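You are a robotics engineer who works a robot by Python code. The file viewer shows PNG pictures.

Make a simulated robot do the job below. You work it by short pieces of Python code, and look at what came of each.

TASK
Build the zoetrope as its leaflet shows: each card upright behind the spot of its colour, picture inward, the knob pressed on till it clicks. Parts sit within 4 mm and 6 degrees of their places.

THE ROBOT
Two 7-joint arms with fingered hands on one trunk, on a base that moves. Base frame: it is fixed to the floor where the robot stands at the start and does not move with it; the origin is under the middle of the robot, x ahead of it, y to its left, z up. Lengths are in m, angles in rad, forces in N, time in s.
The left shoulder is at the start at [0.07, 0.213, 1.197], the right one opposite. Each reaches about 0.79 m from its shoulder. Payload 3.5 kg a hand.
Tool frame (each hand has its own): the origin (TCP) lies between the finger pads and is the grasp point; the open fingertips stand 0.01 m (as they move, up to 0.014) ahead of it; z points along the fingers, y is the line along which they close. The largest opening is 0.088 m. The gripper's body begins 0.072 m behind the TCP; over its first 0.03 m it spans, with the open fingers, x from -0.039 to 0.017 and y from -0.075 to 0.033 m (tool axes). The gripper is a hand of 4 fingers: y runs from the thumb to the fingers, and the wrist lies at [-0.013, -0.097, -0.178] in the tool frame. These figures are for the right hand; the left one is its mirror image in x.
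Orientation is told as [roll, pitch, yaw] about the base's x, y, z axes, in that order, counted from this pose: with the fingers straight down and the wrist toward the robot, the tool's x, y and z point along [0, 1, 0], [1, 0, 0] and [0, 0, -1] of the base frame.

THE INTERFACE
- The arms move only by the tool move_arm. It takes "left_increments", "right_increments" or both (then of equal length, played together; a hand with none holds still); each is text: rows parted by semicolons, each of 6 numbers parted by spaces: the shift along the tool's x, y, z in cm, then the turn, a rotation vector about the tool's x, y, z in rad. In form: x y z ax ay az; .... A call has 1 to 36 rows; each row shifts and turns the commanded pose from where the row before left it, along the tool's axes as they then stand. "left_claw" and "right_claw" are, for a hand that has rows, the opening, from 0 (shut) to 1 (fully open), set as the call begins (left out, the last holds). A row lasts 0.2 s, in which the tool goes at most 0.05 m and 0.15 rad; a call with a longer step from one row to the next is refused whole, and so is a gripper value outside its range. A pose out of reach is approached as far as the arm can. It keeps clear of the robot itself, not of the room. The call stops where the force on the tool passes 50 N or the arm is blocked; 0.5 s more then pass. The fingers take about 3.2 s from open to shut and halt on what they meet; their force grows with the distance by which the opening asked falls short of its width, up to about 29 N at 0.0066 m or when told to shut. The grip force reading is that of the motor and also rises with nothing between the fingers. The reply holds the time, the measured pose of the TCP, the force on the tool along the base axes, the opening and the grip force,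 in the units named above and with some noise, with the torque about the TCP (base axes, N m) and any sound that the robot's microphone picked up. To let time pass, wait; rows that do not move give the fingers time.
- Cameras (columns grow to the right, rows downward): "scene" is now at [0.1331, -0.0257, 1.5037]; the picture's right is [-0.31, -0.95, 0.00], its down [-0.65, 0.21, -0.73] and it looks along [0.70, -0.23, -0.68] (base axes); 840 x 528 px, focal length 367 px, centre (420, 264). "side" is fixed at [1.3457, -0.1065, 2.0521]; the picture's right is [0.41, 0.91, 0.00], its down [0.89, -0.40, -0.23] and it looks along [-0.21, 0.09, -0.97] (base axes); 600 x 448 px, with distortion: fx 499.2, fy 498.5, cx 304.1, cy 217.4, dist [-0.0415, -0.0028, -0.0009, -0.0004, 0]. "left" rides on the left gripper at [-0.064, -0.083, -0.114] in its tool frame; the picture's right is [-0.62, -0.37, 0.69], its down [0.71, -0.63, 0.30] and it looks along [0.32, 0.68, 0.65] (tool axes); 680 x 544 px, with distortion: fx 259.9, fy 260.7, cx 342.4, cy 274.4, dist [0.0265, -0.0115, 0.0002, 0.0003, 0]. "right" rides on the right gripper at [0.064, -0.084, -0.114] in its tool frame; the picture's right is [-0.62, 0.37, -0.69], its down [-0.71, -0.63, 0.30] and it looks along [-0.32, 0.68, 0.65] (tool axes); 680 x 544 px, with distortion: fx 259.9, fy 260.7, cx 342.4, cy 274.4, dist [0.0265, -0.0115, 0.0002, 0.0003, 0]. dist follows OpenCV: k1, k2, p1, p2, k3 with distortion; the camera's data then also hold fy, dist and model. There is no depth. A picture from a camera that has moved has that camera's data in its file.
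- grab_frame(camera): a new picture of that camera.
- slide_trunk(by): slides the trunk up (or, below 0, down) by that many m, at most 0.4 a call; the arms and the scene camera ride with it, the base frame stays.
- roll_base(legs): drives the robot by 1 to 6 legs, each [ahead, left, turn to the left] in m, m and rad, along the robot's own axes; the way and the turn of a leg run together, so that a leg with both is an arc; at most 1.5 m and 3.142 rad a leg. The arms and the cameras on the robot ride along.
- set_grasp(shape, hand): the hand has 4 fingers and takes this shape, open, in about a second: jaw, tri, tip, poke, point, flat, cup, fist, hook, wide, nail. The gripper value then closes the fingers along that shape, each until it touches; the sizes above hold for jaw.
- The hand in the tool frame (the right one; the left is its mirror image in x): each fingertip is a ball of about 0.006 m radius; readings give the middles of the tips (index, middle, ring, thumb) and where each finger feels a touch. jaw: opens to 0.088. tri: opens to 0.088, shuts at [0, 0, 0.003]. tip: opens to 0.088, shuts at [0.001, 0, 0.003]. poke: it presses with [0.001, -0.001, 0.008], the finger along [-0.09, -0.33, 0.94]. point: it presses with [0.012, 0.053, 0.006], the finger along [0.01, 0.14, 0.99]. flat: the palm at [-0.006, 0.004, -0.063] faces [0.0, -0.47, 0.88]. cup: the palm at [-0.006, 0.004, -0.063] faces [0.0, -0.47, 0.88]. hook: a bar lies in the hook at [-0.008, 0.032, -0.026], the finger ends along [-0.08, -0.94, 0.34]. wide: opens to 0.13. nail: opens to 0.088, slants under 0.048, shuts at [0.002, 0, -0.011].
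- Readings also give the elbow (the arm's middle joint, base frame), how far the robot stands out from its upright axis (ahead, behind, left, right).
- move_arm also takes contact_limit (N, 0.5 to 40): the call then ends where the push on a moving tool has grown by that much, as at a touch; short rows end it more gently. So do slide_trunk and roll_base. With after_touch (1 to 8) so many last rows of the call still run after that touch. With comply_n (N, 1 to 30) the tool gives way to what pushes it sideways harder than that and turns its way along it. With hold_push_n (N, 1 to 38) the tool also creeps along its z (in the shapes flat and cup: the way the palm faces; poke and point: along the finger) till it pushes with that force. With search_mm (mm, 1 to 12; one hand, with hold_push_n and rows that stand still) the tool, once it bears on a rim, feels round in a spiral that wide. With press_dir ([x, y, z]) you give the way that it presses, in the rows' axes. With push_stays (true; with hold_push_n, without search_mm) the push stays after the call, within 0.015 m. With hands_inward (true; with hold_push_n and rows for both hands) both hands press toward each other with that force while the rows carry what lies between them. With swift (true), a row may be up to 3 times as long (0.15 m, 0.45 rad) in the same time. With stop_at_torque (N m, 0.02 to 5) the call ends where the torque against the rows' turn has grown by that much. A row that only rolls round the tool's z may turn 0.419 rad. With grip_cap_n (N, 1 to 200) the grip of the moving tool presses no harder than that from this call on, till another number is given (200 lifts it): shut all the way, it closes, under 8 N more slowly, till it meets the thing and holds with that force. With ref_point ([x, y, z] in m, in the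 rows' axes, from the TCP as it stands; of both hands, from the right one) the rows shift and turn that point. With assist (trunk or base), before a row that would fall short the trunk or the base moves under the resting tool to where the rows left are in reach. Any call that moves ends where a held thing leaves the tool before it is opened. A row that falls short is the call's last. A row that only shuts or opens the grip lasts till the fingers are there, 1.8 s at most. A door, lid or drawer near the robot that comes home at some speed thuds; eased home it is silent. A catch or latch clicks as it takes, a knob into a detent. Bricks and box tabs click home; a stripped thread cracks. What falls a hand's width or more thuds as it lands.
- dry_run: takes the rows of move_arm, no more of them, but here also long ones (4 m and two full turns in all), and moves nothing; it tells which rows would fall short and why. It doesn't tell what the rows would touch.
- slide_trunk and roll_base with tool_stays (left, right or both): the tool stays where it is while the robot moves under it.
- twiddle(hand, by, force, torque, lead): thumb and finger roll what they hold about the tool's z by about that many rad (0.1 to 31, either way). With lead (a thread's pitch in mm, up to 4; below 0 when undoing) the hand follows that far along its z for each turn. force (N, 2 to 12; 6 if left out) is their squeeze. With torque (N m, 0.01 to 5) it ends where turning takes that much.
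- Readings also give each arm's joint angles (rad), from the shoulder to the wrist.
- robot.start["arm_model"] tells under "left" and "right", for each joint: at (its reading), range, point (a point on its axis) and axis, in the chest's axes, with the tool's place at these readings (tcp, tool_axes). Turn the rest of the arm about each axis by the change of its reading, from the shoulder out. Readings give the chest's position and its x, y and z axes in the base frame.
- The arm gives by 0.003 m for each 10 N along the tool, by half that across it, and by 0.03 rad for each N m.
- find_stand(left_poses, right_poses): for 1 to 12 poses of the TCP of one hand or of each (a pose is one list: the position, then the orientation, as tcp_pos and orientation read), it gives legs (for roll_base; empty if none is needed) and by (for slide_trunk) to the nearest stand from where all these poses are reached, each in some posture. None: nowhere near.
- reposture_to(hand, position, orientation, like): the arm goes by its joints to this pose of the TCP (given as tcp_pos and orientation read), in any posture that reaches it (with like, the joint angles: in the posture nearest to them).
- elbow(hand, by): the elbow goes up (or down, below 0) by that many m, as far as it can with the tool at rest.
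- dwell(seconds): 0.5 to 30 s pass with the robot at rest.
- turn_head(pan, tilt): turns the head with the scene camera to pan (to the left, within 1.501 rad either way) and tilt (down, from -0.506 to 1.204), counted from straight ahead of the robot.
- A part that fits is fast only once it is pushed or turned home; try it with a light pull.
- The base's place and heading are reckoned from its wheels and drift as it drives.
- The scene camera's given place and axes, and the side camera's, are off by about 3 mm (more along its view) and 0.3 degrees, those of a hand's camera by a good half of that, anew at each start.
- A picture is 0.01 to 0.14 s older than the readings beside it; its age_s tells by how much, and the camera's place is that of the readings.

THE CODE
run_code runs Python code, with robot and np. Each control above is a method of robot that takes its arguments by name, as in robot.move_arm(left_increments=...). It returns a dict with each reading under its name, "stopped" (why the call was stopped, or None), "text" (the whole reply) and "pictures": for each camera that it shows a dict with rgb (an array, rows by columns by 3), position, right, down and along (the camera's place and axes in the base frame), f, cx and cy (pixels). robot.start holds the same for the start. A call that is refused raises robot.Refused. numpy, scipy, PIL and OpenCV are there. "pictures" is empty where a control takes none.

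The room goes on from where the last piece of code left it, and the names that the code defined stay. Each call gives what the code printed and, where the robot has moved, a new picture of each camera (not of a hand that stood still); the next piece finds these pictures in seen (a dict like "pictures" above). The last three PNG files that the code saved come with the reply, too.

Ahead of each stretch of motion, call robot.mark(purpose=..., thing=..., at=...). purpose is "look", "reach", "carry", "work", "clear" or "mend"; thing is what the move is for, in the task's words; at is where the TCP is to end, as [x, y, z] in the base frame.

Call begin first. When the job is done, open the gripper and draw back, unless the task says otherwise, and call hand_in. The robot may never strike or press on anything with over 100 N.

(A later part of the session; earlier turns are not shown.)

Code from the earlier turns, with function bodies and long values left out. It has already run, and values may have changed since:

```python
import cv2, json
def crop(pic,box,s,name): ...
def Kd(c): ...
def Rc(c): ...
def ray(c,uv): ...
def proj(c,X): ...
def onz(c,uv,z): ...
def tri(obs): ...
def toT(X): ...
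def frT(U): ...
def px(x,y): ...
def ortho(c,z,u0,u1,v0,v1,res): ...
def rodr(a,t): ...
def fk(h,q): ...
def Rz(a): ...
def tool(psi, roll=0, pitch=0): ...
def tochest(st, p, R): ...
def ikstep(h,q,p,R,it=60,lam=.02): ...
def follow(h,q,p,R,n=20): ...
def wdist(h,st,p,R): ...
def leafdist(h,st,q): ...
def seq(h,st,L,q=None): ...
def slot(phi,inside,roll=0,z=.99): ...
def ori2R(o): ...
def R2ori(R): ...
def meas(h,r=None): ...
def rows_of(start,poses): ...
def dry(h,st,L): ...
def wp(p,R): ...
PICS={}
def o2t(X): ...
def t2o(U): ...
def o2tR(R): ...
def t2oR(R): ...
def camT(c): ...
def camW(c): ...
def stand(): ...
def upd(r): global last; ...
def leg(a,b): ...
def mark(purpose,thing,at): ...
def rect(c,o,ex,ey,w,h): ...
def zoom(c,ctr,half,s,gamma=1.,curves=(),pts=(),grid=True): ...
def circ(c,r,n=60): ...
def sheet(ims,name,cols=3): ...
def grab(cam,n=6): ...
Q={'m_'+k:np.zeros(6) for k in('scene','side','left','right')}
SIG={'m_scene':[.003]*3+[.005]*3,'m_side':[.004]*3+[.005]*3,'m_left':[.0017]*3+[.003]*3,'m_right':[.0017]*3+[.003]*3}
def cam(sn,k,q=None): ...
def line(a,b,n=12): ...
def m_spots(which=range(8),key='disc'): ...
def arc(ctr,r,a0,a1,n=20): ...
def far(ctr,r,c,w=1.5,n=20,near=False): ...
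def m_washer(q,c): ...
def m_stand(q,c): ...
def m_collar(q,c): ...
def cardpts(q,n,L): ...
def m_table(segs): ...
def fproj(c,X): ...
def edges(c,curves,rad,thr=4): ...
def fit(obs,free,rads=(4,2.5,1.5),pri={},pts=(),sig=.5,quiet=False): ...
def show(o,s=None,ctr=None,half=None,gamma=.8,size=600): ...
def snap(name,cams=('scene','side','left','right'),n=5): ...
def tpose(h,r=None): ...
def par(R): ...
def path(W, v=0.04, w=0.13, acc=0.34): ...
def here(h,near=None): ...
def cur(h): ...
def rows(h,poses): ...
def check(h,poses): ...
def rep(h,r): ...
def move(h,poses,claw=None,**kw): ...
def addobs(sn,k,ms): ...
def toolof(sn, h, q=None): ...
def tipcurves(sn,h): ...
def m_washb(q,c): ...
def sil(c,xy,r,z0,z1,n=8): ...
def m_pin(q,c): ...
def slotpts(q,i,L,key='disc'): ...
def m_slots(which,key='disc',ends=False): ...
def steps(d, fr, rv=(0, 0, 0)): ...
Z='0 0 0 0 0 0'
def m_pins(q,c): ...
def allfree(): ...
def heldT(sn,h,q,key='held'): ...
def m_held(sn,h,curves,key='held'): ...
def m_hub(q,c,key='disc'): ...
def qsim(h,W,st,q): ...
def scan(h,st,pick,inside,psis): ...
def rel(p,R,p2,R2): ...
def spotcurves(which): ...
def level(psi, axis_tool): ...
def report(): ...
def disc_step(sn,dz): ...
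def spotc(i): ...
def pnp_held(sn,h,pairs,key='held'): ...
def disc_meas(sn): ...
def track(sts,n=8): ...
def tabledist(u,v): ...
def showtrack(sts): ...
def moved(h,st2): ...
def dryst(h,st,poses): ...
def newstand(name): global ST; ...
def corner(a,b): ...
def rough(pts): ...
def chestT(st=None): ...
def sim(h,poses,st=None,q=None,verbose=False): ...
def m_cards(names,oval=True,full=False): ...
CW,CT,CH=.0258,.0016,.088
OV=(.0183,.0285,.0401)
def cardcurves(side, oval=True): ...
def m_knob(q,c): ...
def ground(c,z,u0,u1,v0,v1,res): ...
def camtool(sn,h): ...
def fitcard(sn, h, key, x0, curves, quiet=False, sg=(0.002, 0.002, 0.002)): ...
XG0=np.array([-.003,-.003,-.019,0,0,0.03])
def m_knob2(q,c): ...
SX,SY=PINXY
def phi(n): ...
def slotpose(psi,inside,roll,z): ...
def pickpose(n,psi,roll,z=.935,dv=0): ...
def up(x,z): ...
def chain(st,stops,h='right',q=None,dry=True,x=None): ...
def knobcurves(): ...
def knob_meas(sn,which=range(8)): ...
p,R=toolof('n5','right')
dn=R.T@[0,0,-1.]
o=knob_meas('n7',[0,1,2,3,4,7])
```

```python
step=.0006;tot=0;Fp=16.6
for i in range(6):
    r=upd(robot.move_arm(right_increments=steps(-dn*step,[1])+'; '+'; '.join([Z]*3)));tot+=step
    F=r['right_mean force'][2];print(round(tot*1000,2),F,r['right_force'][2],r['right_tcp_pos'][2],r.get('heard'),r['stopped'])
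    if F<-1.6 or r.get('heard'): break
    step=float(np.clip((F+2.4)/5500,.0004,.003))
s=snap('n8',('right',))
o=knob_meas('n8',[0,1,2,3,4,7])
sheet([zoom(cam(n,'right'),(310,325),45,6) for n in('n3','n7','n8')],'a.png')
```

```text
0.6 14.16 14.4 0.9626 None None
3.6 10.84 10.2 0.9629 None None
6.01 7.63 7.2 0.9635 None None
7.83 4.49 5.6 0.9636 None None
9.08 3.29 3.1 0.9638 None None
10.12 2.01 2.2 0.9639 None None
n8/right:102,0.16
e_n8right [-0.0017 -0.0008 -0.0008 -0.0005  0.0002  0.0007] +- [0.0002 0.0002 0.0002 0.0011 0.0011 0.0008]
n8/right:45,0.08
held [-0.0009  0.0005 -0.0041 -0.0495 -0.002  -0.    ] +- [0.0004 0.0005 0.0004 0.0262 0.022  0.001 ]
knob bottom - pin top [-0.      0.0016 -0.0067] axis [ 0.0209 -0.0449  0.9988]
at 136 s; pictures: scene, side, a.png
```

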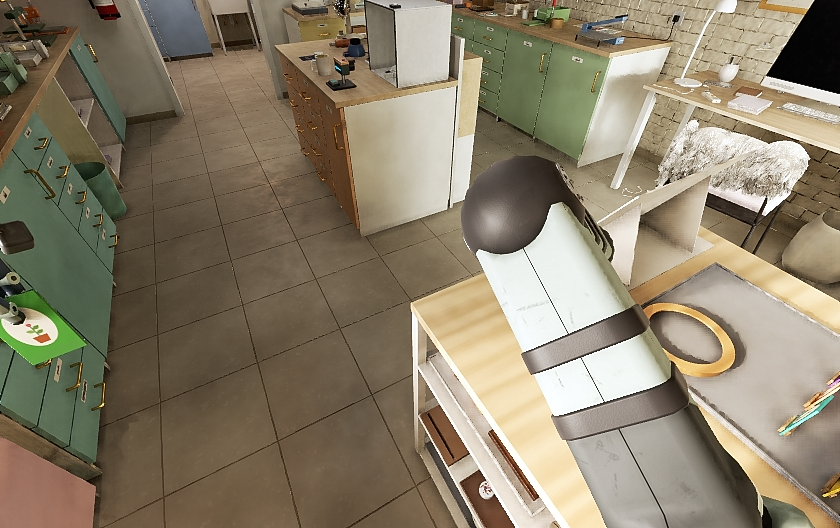

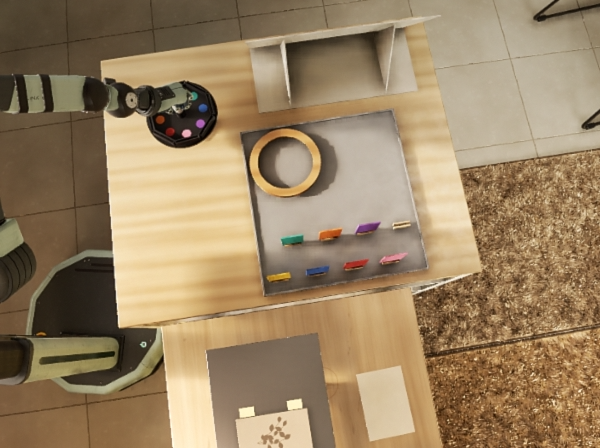

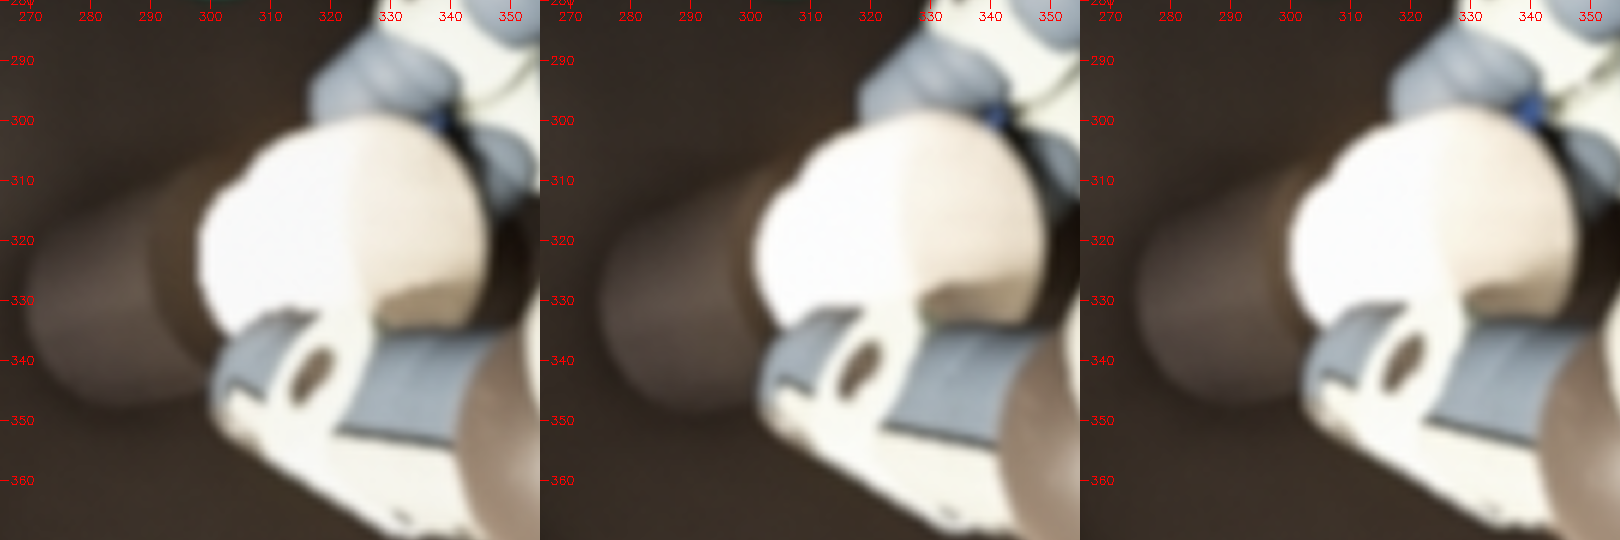

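```python
r=upd(robot.move_arm(right_increments=steps(-dn*.003,[1,1])+'; '+'; '.join([Z]*4)))
print(r['right_mean force'],r['right_force'],r['right_tcp_pos'][2],r.get('heard'),r['stopped'])
s=snap('n9',('right','left'))
o3=fitcard('n9','left','x_g',XG0,cardcurves(-1))
sheet([zoom(cam(n,'right'),(310,325),45,6) for n in('n8','n9')]+[show(o3)],'a.png')
```

```text
[0.43, 1.5, -3.99] [-0.3, 0.3, -4.9] 0.9651 None None
n9/left:98,0.16
x_g [-0.0032  0.0024 -0.0174  0.1394  0.0234 -0.0327] +- [0.0003 0.0005 0.0006 0.0038 0.0027 0.0061]
at 137 s; pictures: scene, side, a.png
```

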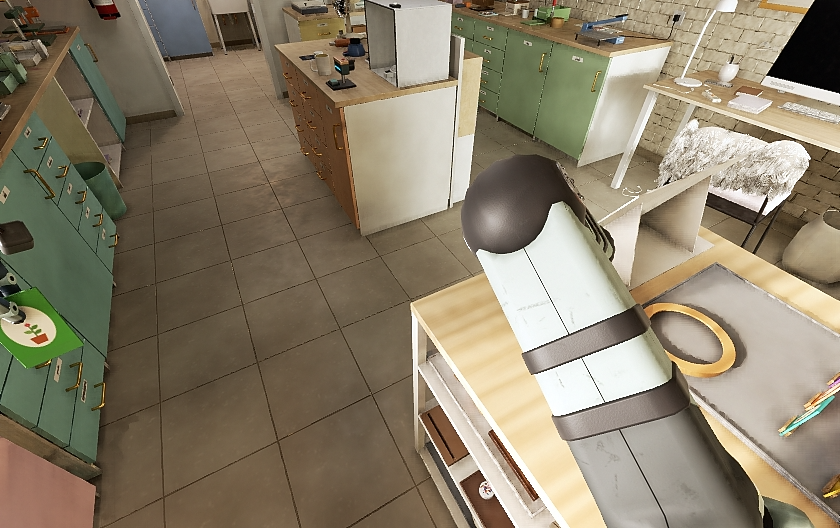

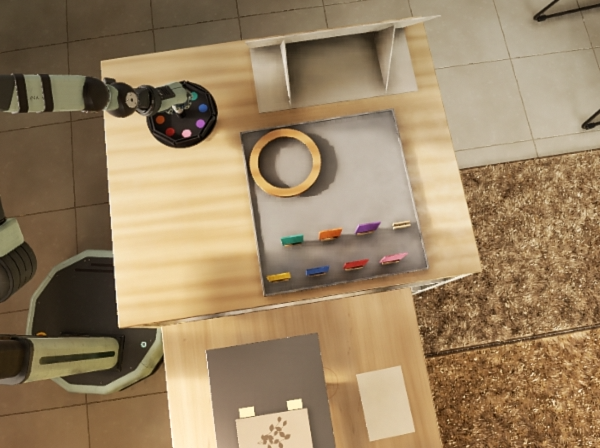

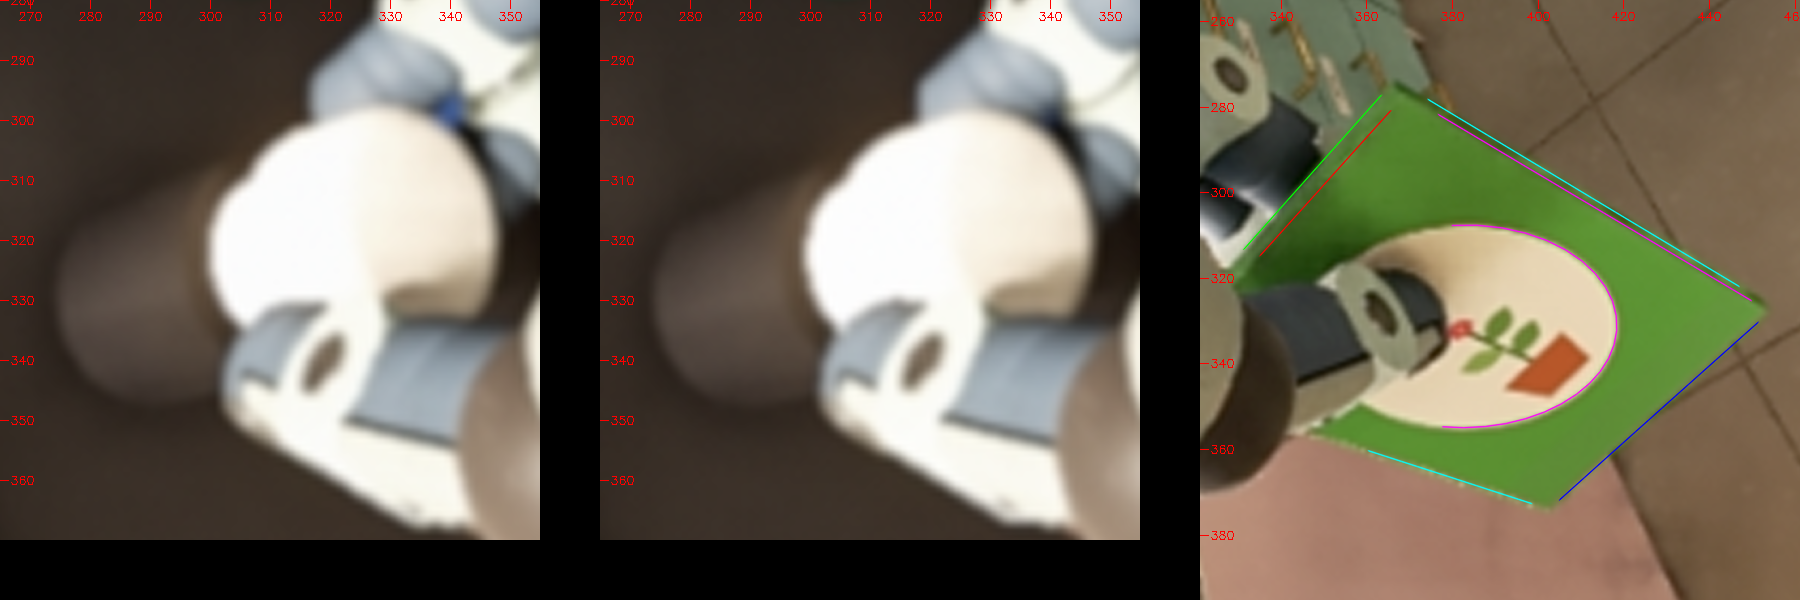

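```python
mark('clear','knob',[SX,SY,1.02])
r=move('right',steps(dn*.0015,[1])+'; '+'; '.join([Z]*4),claw=.37)
y=pickpose('yellow',0,0,.985);h0=here('right',120)
mark('reach','yellow card',up(y,.935)[:3])
ps=path([h0,up(h0,1.07),up(y,1.08),y]);q=check('right',ps)
r=move('right',ps)
s=snap('y1',('right','scene','side'))
o=addobs('y1','right',[m_cards(['yellow'])]);fit([o],['e_y1right'],rads=(6,3,1.5))
p,R=toolof('y1','right');print('card top in tool',R.T@(np.r_[Q['c_yellow'][:2],Q['cardsz'][2]]-p),par(R))
o2=addobs('y1','scene',[m_spots(key='dp')])
sheet([show(o),show(o2),show(('y1','side',[m_spots(key='dp')]))],'a.png')
```

```text
t 138.5 stop None at [  0.2231   0.2141   0.9655 119.6723  -0.0573   0.0573] F [ 0.3352  0.296  -0.4   ] T [0.03, 0.02, 0.0] gap 0.0352 grip 0.1 
  q [2.133, -0.206, -0.787, 1.89, -0.332, 0.115, 0.782] elbow [ 0.3425 -0.073   1.3411] {'left_mean force': [0.15, 0.18, -0.08], 'left_touch': [[-0.0069, 0.0013, 0.0031], [0.0094, -0.002, 0.0031], None, [0.0, -0.0036, 0.0021]], 'right_mean force': [0.53, 0.49, -0.51], "right joints allow a turn about the tool's z of": [4.014, -2.094], 'stops so far': 1}
rows 20 err 0.0001 margin 0.16 wd 0.466 leaflet [0.436 0.335 0.283 0.203 0.203] q [ 2.26  0.67 -1.19  1.52  0.04 -0.79  1.67] elbow [0.472 0.151 1.33 ]
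every row is in reach
t 143.7 stop None at [0.6528 0.3974 0.9822 1.5283 0.0573 0.    ] F [-0.1872 -0.4636 -0.3   ] T [0.0, 0.01, 0.0] gap 0.0346 grip 0.0 
  q [2.3, 0.689, -1.164, 1.522, 0.136, -0.777, 1.604] elbow [0.4799 0.1555 1.3328] {'left_touch': [[-0.0071, -0.0023, 0.0026], [0.0109, -0.002, 0.0021], None, [0.0005, -0.0044, 0.002]], "right joints allow a turn about the tool's z of": [2.793, -2.793], 'stops so far': 1}
y1/right:39,0.16
e_y1right [-0.0002 -0.     -0.0006 -0.     -0.     -0.    ] +- [0.0004 0.0003 0.0006 0.0012 0.0011 0.0012]
card top in tool [-0.0033  0.      0.0292] [ 1.6005  0.014  -0.073 ]
at 144 s; pictures: scene, right, side, a.png
```

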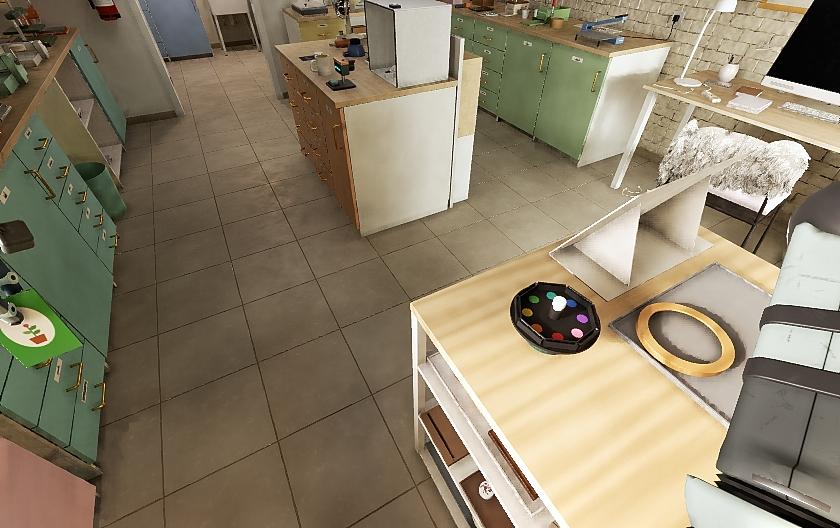

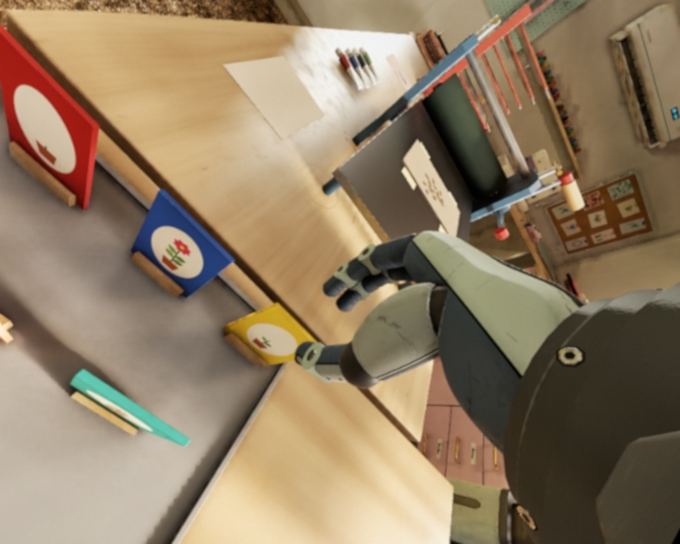

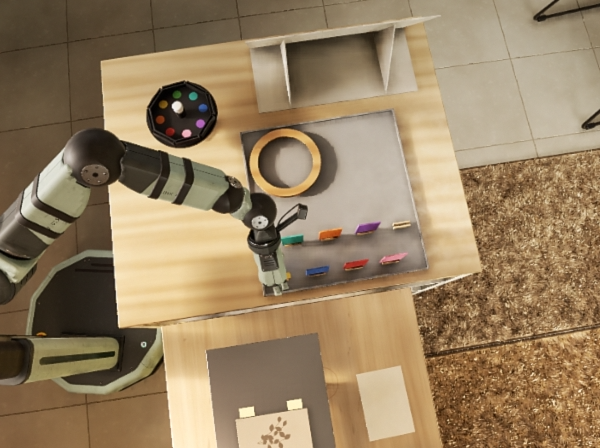

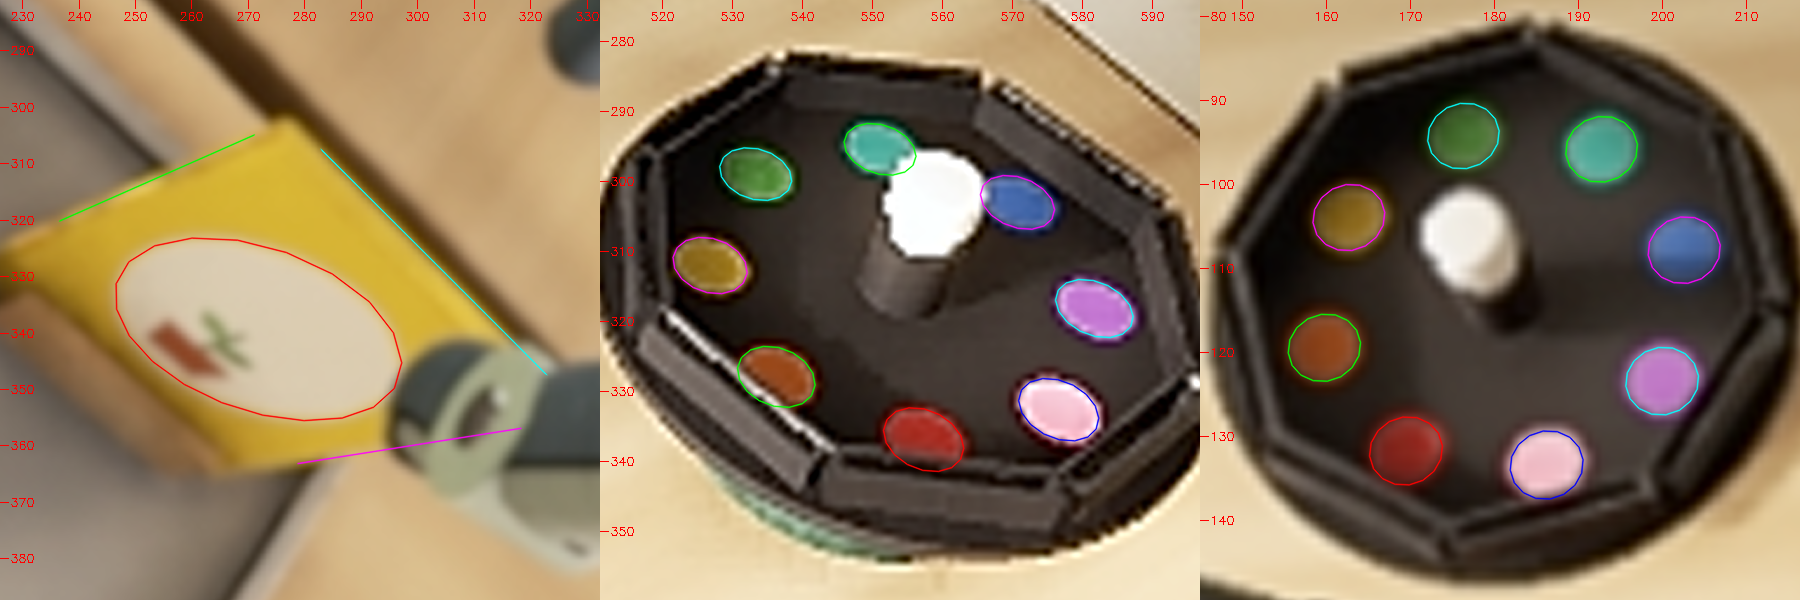

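```python
o=addobs('y1','right',[m_cards(['yellow','blue','red'])]);fit([o],['e_y1right'],rads=(3,1.5))
p,R=toolof('y1','right');top=np.r_[Q['c_yellow'][:2],Q['cardsz'][2]];print(R.T@(top-p))
R2=tool(1.05);dd,rv=rel(p,R,top-R2@[-.001,-.0015,-.022],R2)
r=move('right',steps(dd,[1,2,2,1],rv))
s=snap('y2',('right',))
r=move('right',Z,claw=.005,grip_cap_n=200);print(r['right_fingertips'])
s=snap('y3',('right',))
X0=np.array([-.001,-.0015,-.022,0,0,0])
cc=cardcurves(1);ims=[show(fitcard(sn,'right','held',X0,cc[:4]+cc[5:])) for sn in('y2','y3')];sheet(ims,'a.png')
```

```text
y1/right:111,0.19
e_y1right [-0.0005  0.0003  0.0005  0.001  -0.0007 -0.0013] +- [0.0002 0.0002 0.0002 0.001  0.001  0.0007]
[-0.0036  0.0004  0.0303]
t 145.0 stop None at [0.653  0.3942 0.931  1.069  0.2292 0.2292] F [ 0.0906  0.4379 -0.6   ] T [-0.01, 0.0, 0.01] gap 0.0346 grip 0.2 
  q [2.211, 0.775, -1.045, 1.497, 0.161, -0.7, 1.656] elbow [0.4849 0.1665 1.3049] {'left_touch': [[-0.0074, -0.002, 0.0033], [0.0106, -0.0018, 0.0026], None, [0.0007, -0.005, 0.0014]], "right joints allow a turn about the tool's z of": [2.967, -2.793], 'stops so far': 1}
t 147.5 stop None at [0.6535 0.3943 0.9309 1.0693 0.2292 0.1719] F [1.0374 0.3791 0.8   ] T [-0.05, -0.05, 0.03] gap 0.0 grip 29.4 
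  q [2.21, 0.775, -1.044, 1.497, 0.162, -0.7, 1.658] elbow [0.4835 0.1713 1.304 ] {'left_mean force': [0.02, -0.17, -0.05], 'left_touch': [[-0.0068, -0.0024, 0.0031], [0.0102, -0.0024, 0.0013], None, [0.0004, -0.0057, 0.0023]], 'right_mean force': [0.14, 0.21, -0.01], 'right_touch': [[0.0073, -0.001, 0.0034], [-0.0076, -0.0009, 0.003], None, [-0.0004, -0.004, 0.0013]], "right joints allow a turn about the tool's z of": [2.967, -2.793], 'stops so far': 1}
[[0.0072, 0.0025, 0.0021], [-0.0077, 0.0022, 0.0027], [-0.0216, -0.006, -0.0515], [0.0003, -0.0061, 0.0012]]
y2/right:71,0.30
held [-0.0005 -0.0019 -0.0221 -0.0123  0.0038  0.0144] +- [0.0005 0.0008 0.001  0.0059 0.0054 0.0083]
y3/right:71,0.17
held [-0.0019  0.0002 -0.0221  0.0345  0.0087  0.0116] +- [0.0005 0.0008 0.001  0.0057 0.004  0.0093]
at 147 s; pictures: scene, right, side, a.png
```

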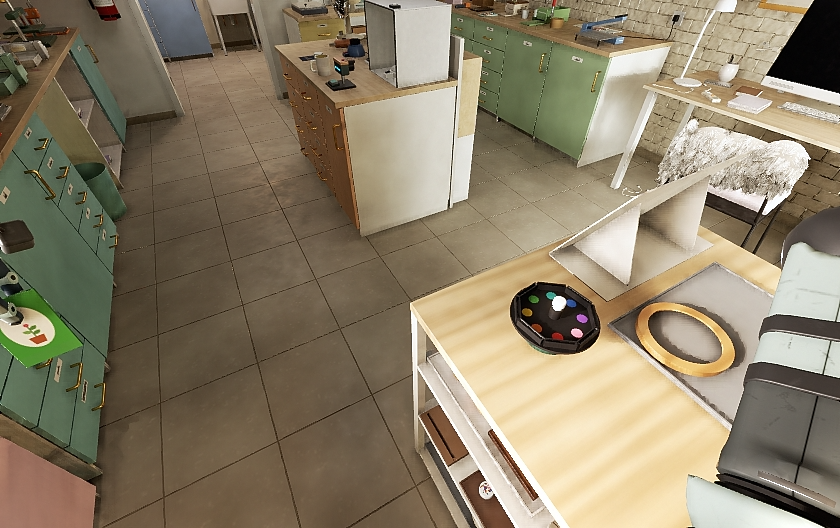

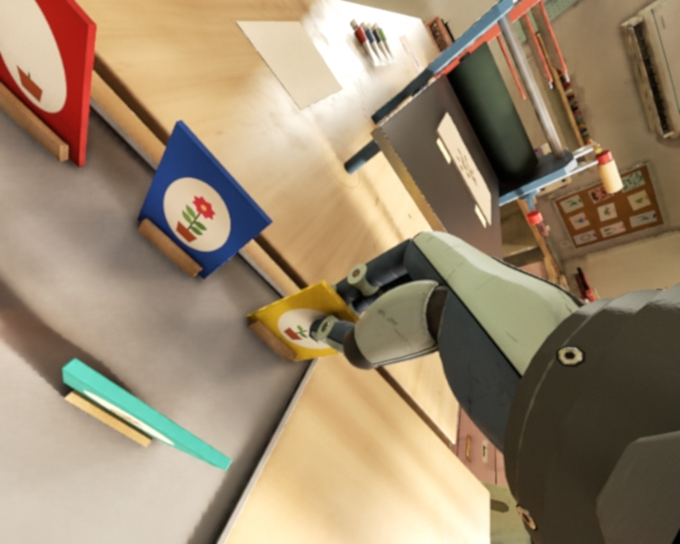

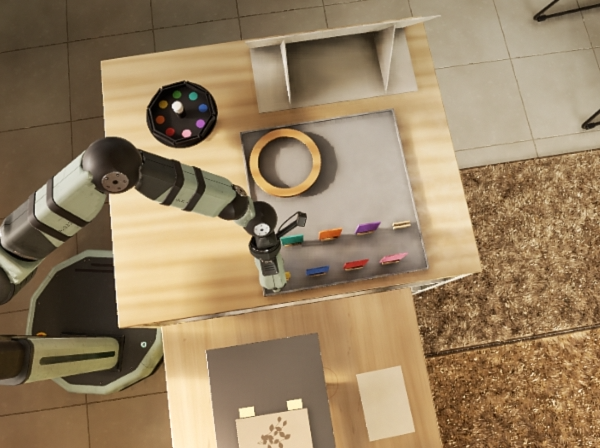

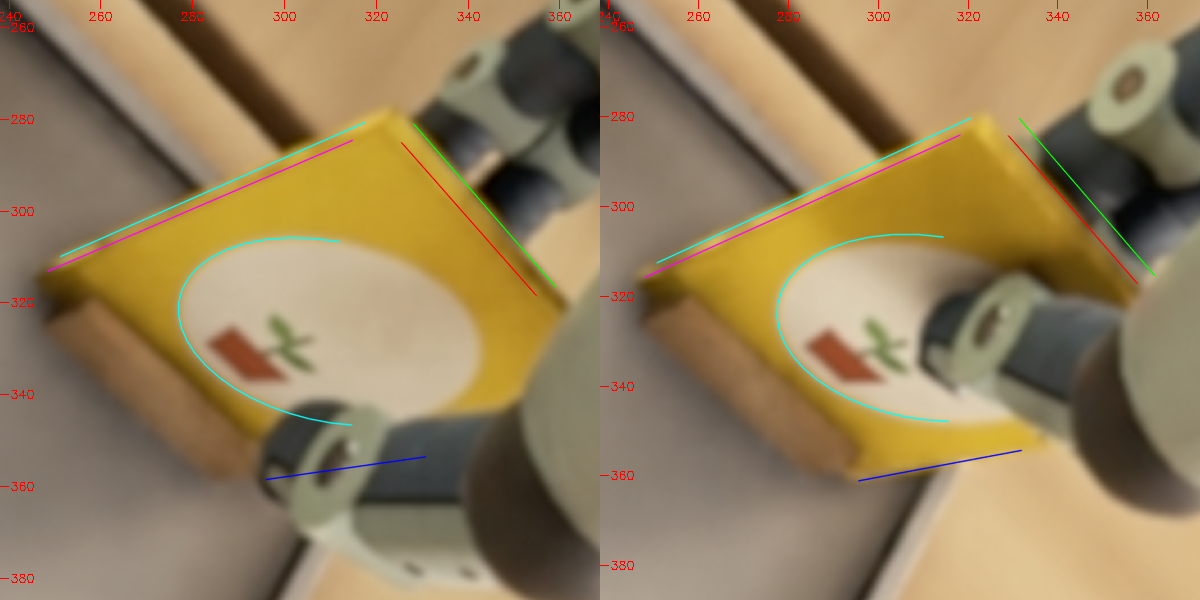

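```python
PICS['y3']['left']=grab('left',12);PICS['y3']['scene']=grab('scene',8)
sheet([zoom(PICS['r0']['left'],(440,330),24,14,gamma=1.3),zoom(PICS['k1']['left'],(440,332),24,14,gamma=1.3),zoom(PICS['k1']['left'],(400,365),24,14,gamma=1.3),zoom(PICS['r0']['scene'],(50,330),48,7),zoom(PICS['k1']['scene'],(50,330),48,7),zoom(PICS['g3']['left'],(625,150),24,14,gamma=.7)],'a.png')
```

```text
at 147 s; pictures: none, as the robot has not moved
```

View /workdir/runs/start0/a.png

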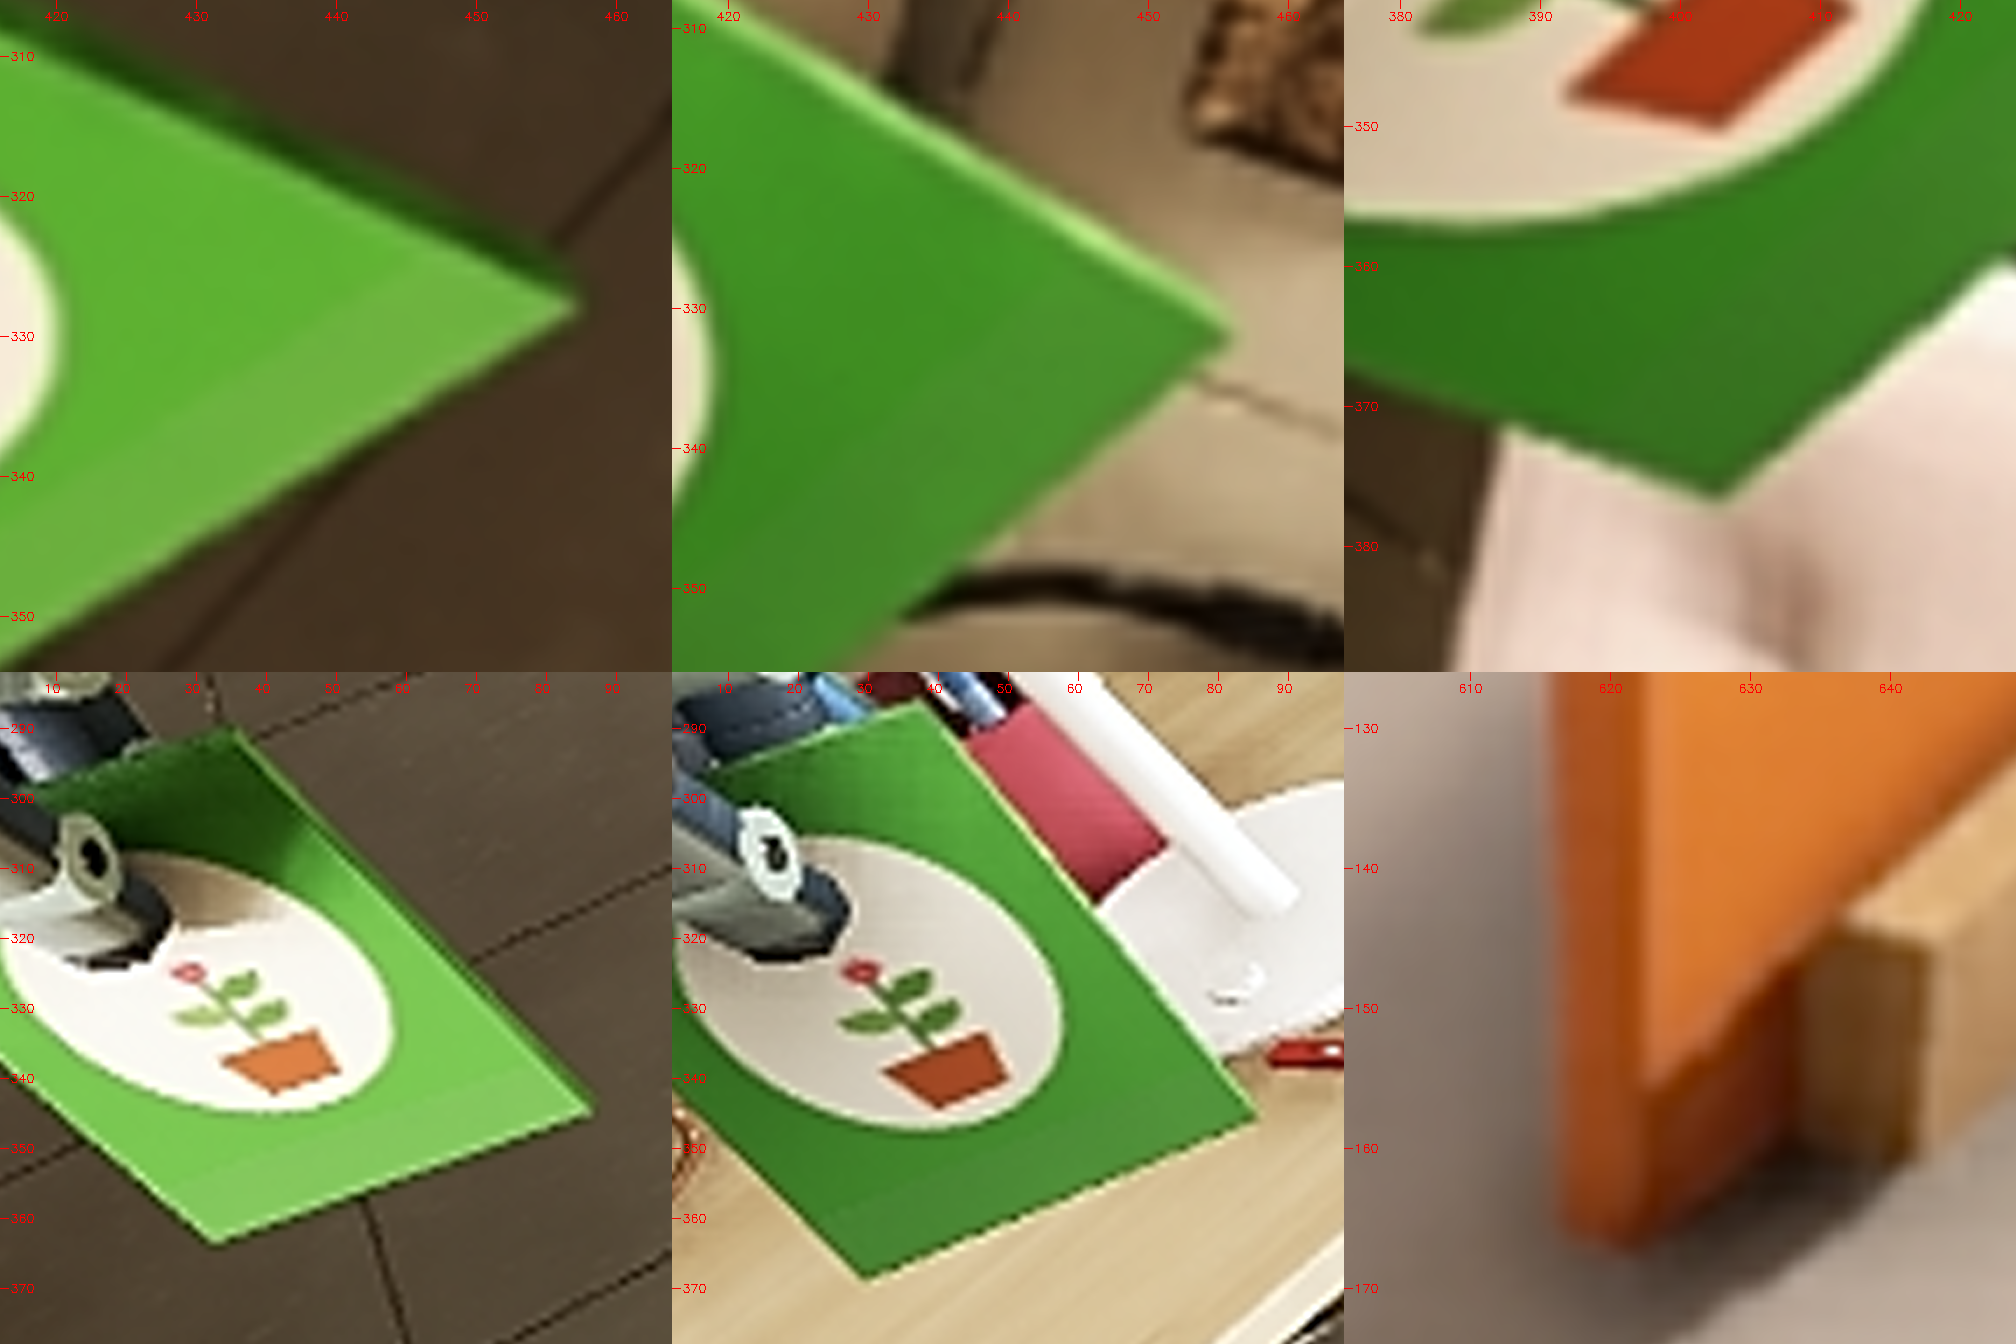

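```python
GAM=2.2
def edges(c,curves,rad,thr=4):
    uv=[fproj(c,C) for C in curves];tg=np.vstack([np.gradient(u,axis=0) for u in uv]);uv=np.vstack(uv)
    n=np.c_[-tg[:,1],tg[:,0]];n/=np.linalg.norm(n,axis=1)[:,None]+1e-12;t=np.c_[n[:,1],-n[:,0]]
    s=np.arange(-rad-1,rad+1.01,.25);im=cv2.GaussianBlur((c['rgb'].astype(np.float32)/255)**GAM,(0,0),.5);pr=0
    for k in(-.7,0,.7):
        M=(uv[:,None]+k*t[:,None]+s[None,:,None]*n[:,None]).astype(np.float32);pr=pr+cv2.remap(im,M[...,0],M[...,1],cv2.INTER_CUBIC,borderMode=cv2.BORDER_REPLICATE)/3
    pr=pr*255/GAM/(np.maximum(pr.mean(1,keepdims=True),0)+.01)**(1-1/GAM)
    g=np.linalg.norm(pr[:,4:]-pr[:,:-4],axis=2);s=s[2:-2]
    pk=(g[:,1:-1]>=g[:,:-2])&(g[:,1:-1]>=g[:,2:]);sc_=g[:,1:-1]*pk*np.exp(-.5*(s[1:-1]/(.8*rad))**2)
    j=sc_.argmax(1)+1;i=np.arange(len(j));a,b,cc=g[i,j-1],g[i,j],g[i,j+1];d=s[j]+.25*np.clip(.5*(a-cc)/(a-2*b+cc-1e-9),-.5,.5)
    H,W=im.shape[:2];ok=(sc_.max(1)>thr)&(uv[:,0]>3)&(uv[:,1]>3)&(uv[:,0]<W-4)&(uv[:,1]<H-4)
    return uv+d[:,None]*n,n,ok
sp0=Q['spot'].copy()
for GAM in(1.,1.6,2.2):
    out=[]
    for sn,w_ in[('s2',range(8)),('d1',[0,2,3,4,5,6,7]),('d2',[0,4,5,6,7])]:
        Q['spot']=sp0.copy();fit([(sn,'right',[m_spots(w_)])],['spot'],rads=(2,1.5),quiet=True);out.append(Q['spot'][1]*1000)
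    print(GAM,np.round(out,3))
Q['spot']=sp0;GAM=2.2
Q['x_dim']=np.array([CW,CT,CH,*OV])
def cardcurves(side,oval=True,dim=None):
    CW,CT,CH,o0,o1,o2=Q['x_dim'] if dim is None else dim
    o=[line([side*CW,CT,.006],[side*CW,CT,CH-.004],14),line([side*CW,-CT,.006],[side*CW,-CT,CH-.004],14),line([side*CW*.9,CT,0],[-side*.002,CT,0],8),line([side*CW*.9,-CT,0],[0,-CT,0],8),
       line([-CW*.9,-CT,CH],[CW*.9,-CT,CH],24),line([-side*CW,-CT,.045],[-side*CW,-CT,CH-.004],14)]
    if oval:
        a=np.linspace(-2.,1.1,24);o.append(np.c_[-side*o0*np.sin(a),0*a-CT,o2+o1*np.cos(a)])
    return o
def m_gcard(sn,key,scene):
    def f(q,c):
        p,R=heldT(sn,'left',q,key);cs=cardcurves(-1,dim=q['x_dim'])
        if scene: cs=[cs[0],cs[2],cs[4],cs[5],cs[6]]
        return [C@R.T+p for C in cs]
    return f
oo=[];fr=['x_dim']
for sn in('g4','k1','k2','r0','r1','y3'):
    fitcard(sn,'left','x_g'+sn,XG0,cardcurves(-1),quiet=True)
    k='e_'+sn+'left';Q[k]=np.zeros(6);SIG[k]=[.0015]*3+[.0015]*3;fr+=['x_g'+sn,k]
    o=[(sn,'left',[m_gcard(sn,'x_g'+sn,0)]),(sn,'scene',[m_gcard(sn,'x_g'+sn,1)])];fit(o[1:],[k],rads=(4,2),quiet=True);oo+=o
fit(oo,fr,rads=(1.5,1.2),pri={'x_dim':(Q['x_dim'].copy(),np.array([.0003,.001,.002,.001,.001,.001]))},quiet=True)
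print(Q['x_dim']*1000,[Q[k] for k in fr[1::2]])
sheet([show(o,size=450) for o in oo],'a.png',4)
```

```text
1.0 [10.985 10.663 10.62 ]
1.6 [10.435 10.495 10.467]
2.2 [10.016 10.358 10.354]
Traceback (most recent call last):
  File "code75", line 40, in <module>
    o=[(sn,'left',[m_gcard(sn,'x_g'+sn,0)]),(sn,'scene',[m_gcard(sn,'x_g'+sn,1)])];fit(o[1:],[k],rads=(4,2),quiet=True);oo+=o
                                                                                   ~~~^^^^^^^^^^^^^^^^^^^^^^^^^^^^^^^^^
  File "code11", line 78, in fit
    c=cam(sn,kk,q);E.append(edges(c,[C for m in ms for C in m(q,c)],rad))
  File "code11", line 13, in cam
    q=q or Q;c=dict(PICS[sn][k])
                    ~~~~~~~~^^^
KeyError: 'scene'
at 147 s; pictures: none, as the robot has not moved
```

```python
import inspect
GAM=1.6; Q['spot'][1]=0.0105
print({k:np.round(v,4).tolist() for k,v in Q.items() if not k.startswith('e_')})
print(X0,XG0)
```

```text
{'m_scene': [0.0003, 0.0019, 0.0036, -0.0024, -0.0003, 0.0004], 'm_side': [0.0011, -0.0051, -0.0041, -0.0083, 0.0006, 0.0004], 'm_left': [0.0005, 0.0006, 0.0023, -0.0005, -0.0013, 0.0021], 'm_right': [-0.0006, 0.0018, -0.0043, -0.0002, 0.0024, -0.0018], 'st0': [0.0, 0.0, 0.0], 'st1': [0.0045, 0.002, 0.0009], 'st2': [0.0093, 0.0059, 0.0059], 'washer': [0.4891, 0.5633, 0.8726], 'wash_r': [0.0178, 0.0039], 'disc': [0.3599, 0.6491, 0.8713, -0.3328], 'spot': [0.0541, 0.0105], 'stand': [0.2217, 0.2132], 'collar': [0.9079, 0.018], 'foot': [0.8675, 0.0517], 'cardsz': [0.0258, 0.865, 0.9514], 'oval': [0.0183, 0.0285, 0.9113], 'table': [0.0034, -0.0007, 0.7055, 0.8788, 0.8593, 0.003], 'c_teal': [0.5718, 0.4376, 0.011], 'c_orange': [0.5702, 0.5266, 0.0136], 'c_purple': [0.5688, 0.616, 0.0193], 'c_green': [0.5672, 0.7054, 0.0222], 'c_yellow': [0.652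, 0.3947, 0.0162], 'c_blue': [0.6512, 0.4841, 0.0195], 'c_red': [0.6499, 0.5734, 0.022], 'c_pink': [0.6485, 0.6627, 0.0207], 'wash_t': [0.0081], 'pin': [0.0036, 0.9517], 'slot': [0.0748, 0.0022, 0.0116, 0.0264], 'discr': [0.0875], 'held': [-0.0019, 0.0002, -0.0221, 0.0345, 0.0087, 0.0116], 'hub': [0.012, 0.0238, 0.0037], 'x_w': [0.2215, 0.2137], 'x_p': [0.2217, 0.2132], 'dp': [0.2217, 0.2135, 0.9227, -3.006], 'st3': [-0.0165, 0.0172, -0.0227], 'ct': [0.0016], 'cb': [0.8623], 'x_g': [-0.0032, 0.0024, -0.0174, 0.1394, 0.0234, -0.0327], 'knob': [0.5957, 0.7058, 0.8863], 'knob_r': [0.0115], 'st4': [-0.0167, 0.0184, -0.0235], 'st5': [-0.0165, 0.0167, -0.0212], 'x_kn': [0.0123, 0.8738, 0.009, 0.8643], 'st6': [-0.011, -0.0132, -0.0143], 'x_g2': [-0.0028, -0.0006, -0.0182, 0.0919, 0.0068, 0.1083], 'st7': [-0.007, -0.0123, -0.0153], 'x_dim': [0.0258, 0.0016, 0.088, 0.0183, 0.0285, 0.0401], 'x_gg4': [-0.0027, 0.0001, -0.0175, 0.06, 0.0185, 0.0477], 'x_gk1': [-0.0024, 0.0029, -0.018, 0.1804, 0.0164, -0.0042], 'x_gk2': [-0.0026, 0.0005, -0.0182, 0.1054, 0.0255, 0.0273]}
[-0.001  -0.0015 -0.022   0.      0.      0.    ] [-0.003 -0.003 -0.019  0.     0.     0.03 ]
at 147 s; pictures: none, as the robot has not moved
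```

```python
snap('y4')
print(PICS['y4'].keys())
r=PICS['y4']['r'];print({k:v for k,v in r.items() if k not in('pictures','text','arm_model')})
sheet([PICS['y4'][k]['rgb'].astype(np.uint8) for k in('scene','side','left','right')],'a.png',2)
```

```text
dict_keys(['scene', 'side', 'left', 'right', 'r'])
{'stopped': None, 'time_s': 147.5, 'left_tcp_pos': [0.4394, -0.8104, 1.2065], 'left_orientation': [0.026, -0.003, 3.05], 'left_force': [0.5, -0.3, -0.6], 'left_torque': [0.01, -0.01, 0.0], 'left_finger_gap': 0.0, 'left_grasp_force': 11.8, 'left_shape': 'tri', 'left_fingertips': [[-0.007, 0.0011, 0.0027], [0.0112, 0.0024, 0.0031], [0.0207, -0.0044, -0.0551], [0.0012, -0.0098, 0.0022]], 'left_joint angles': [2.965, 0.443, 0.332, 1.868, 0.843, -0.363, -0.185], 'left_elbow': [0.7477, -0.9926, 1.4643], 'right_tcp_pos': [1.2204, -0.0879, 0.9309], 'right_orientation': [0.004, 0.003, -0.241], 'right_force': [1.1, 0.1, 0.8], 'right_torque': [-0.05, -0.05, 0.03], 'right_finger_gap': 0.0, 'right_grasp_force': 29.4, 'right_shape': 'tri', 'right_fingertips': [[0.0072, 0.0025, 0.0021], [-0.0077, 0.0022, 0.0027], [-0.0216, -0.006, -0.0515], [0.0003, -0.0061, 0.0012]], 'right_joint angles': [2.21, 0.775, -1.044, 1.497, 0.162, -0.7, 1.658], 'right_elbow': [0.9989, -0.2598, 1.304], 'trunk travel left (down, up)': [-0.765, 0.075], 'robot x, y, heading': [1.0195, -0.757, 2.689], 'stands out': [0.536, 0.265, 0.4, 0.752], 'chest position': [1.0202, -0.7546, 1.2016], 'chest axes': [[-0.9006, 0.4346, -0.002], [-0.4346, -0.9006, 0.0013], [-0.0012, 0.002, 1.0]], 'head pan, tilt': [-0.312, 0.745], "right joints allow a turn about the tool's z of": [2.967, -2.793], 'right_touch': [[0.0073, -0.001, 0.0034], [-0.0076, -0.0009, 0.003], None, [-0.0004, -0.004, 0.0013]], 'stopped in row 7 (right hand)':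 "the force on the tool changed by as much as was asked; the commanded pose now lies on the row's line, as far along as the tool got", 'left_mean force': [0.02, -0.17, -0.05], 'right_mean force': [0.14, 0.21, -0.01], 'stopped in row 17 (right hand)': "the force on the tool changed by as much as was asked; the commanded pose now lies on the row's line, as far along as the tool got", 'stopped in row 13 (right hand)': "the force on the tool changed by as much as was asked; the commanded pose now lies on the row's line, as far along as the tool got", 'cut short': 'leg 2', "left joints allow a turn about the tool's z of": [2.618, -1.396], 'left_touch': [[-0.0068, -0.0024, 0.0031], [0.0102, -0.0024, 0.0013], None, [0.0004, -0.0057, 0.0023]], 'stops so far': 1, 'stopped in leg 1': 'the robot was blocked (no touch is felt but through what it carries); the commanded pose is now the measured one', 'stopped in row 9 (right hand)': "the force on the tool changed by as much as was asked; the commanded pose now lies on the row's line, as far along as the tool got", 'heard': 'snap', 'stopped in row 8 (right hand)': "the force on the tool changed by as much as was asked; the commanded pose now lies on the row's line, as far along as the tool got"}
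at 147 s; pictures: a.png
```

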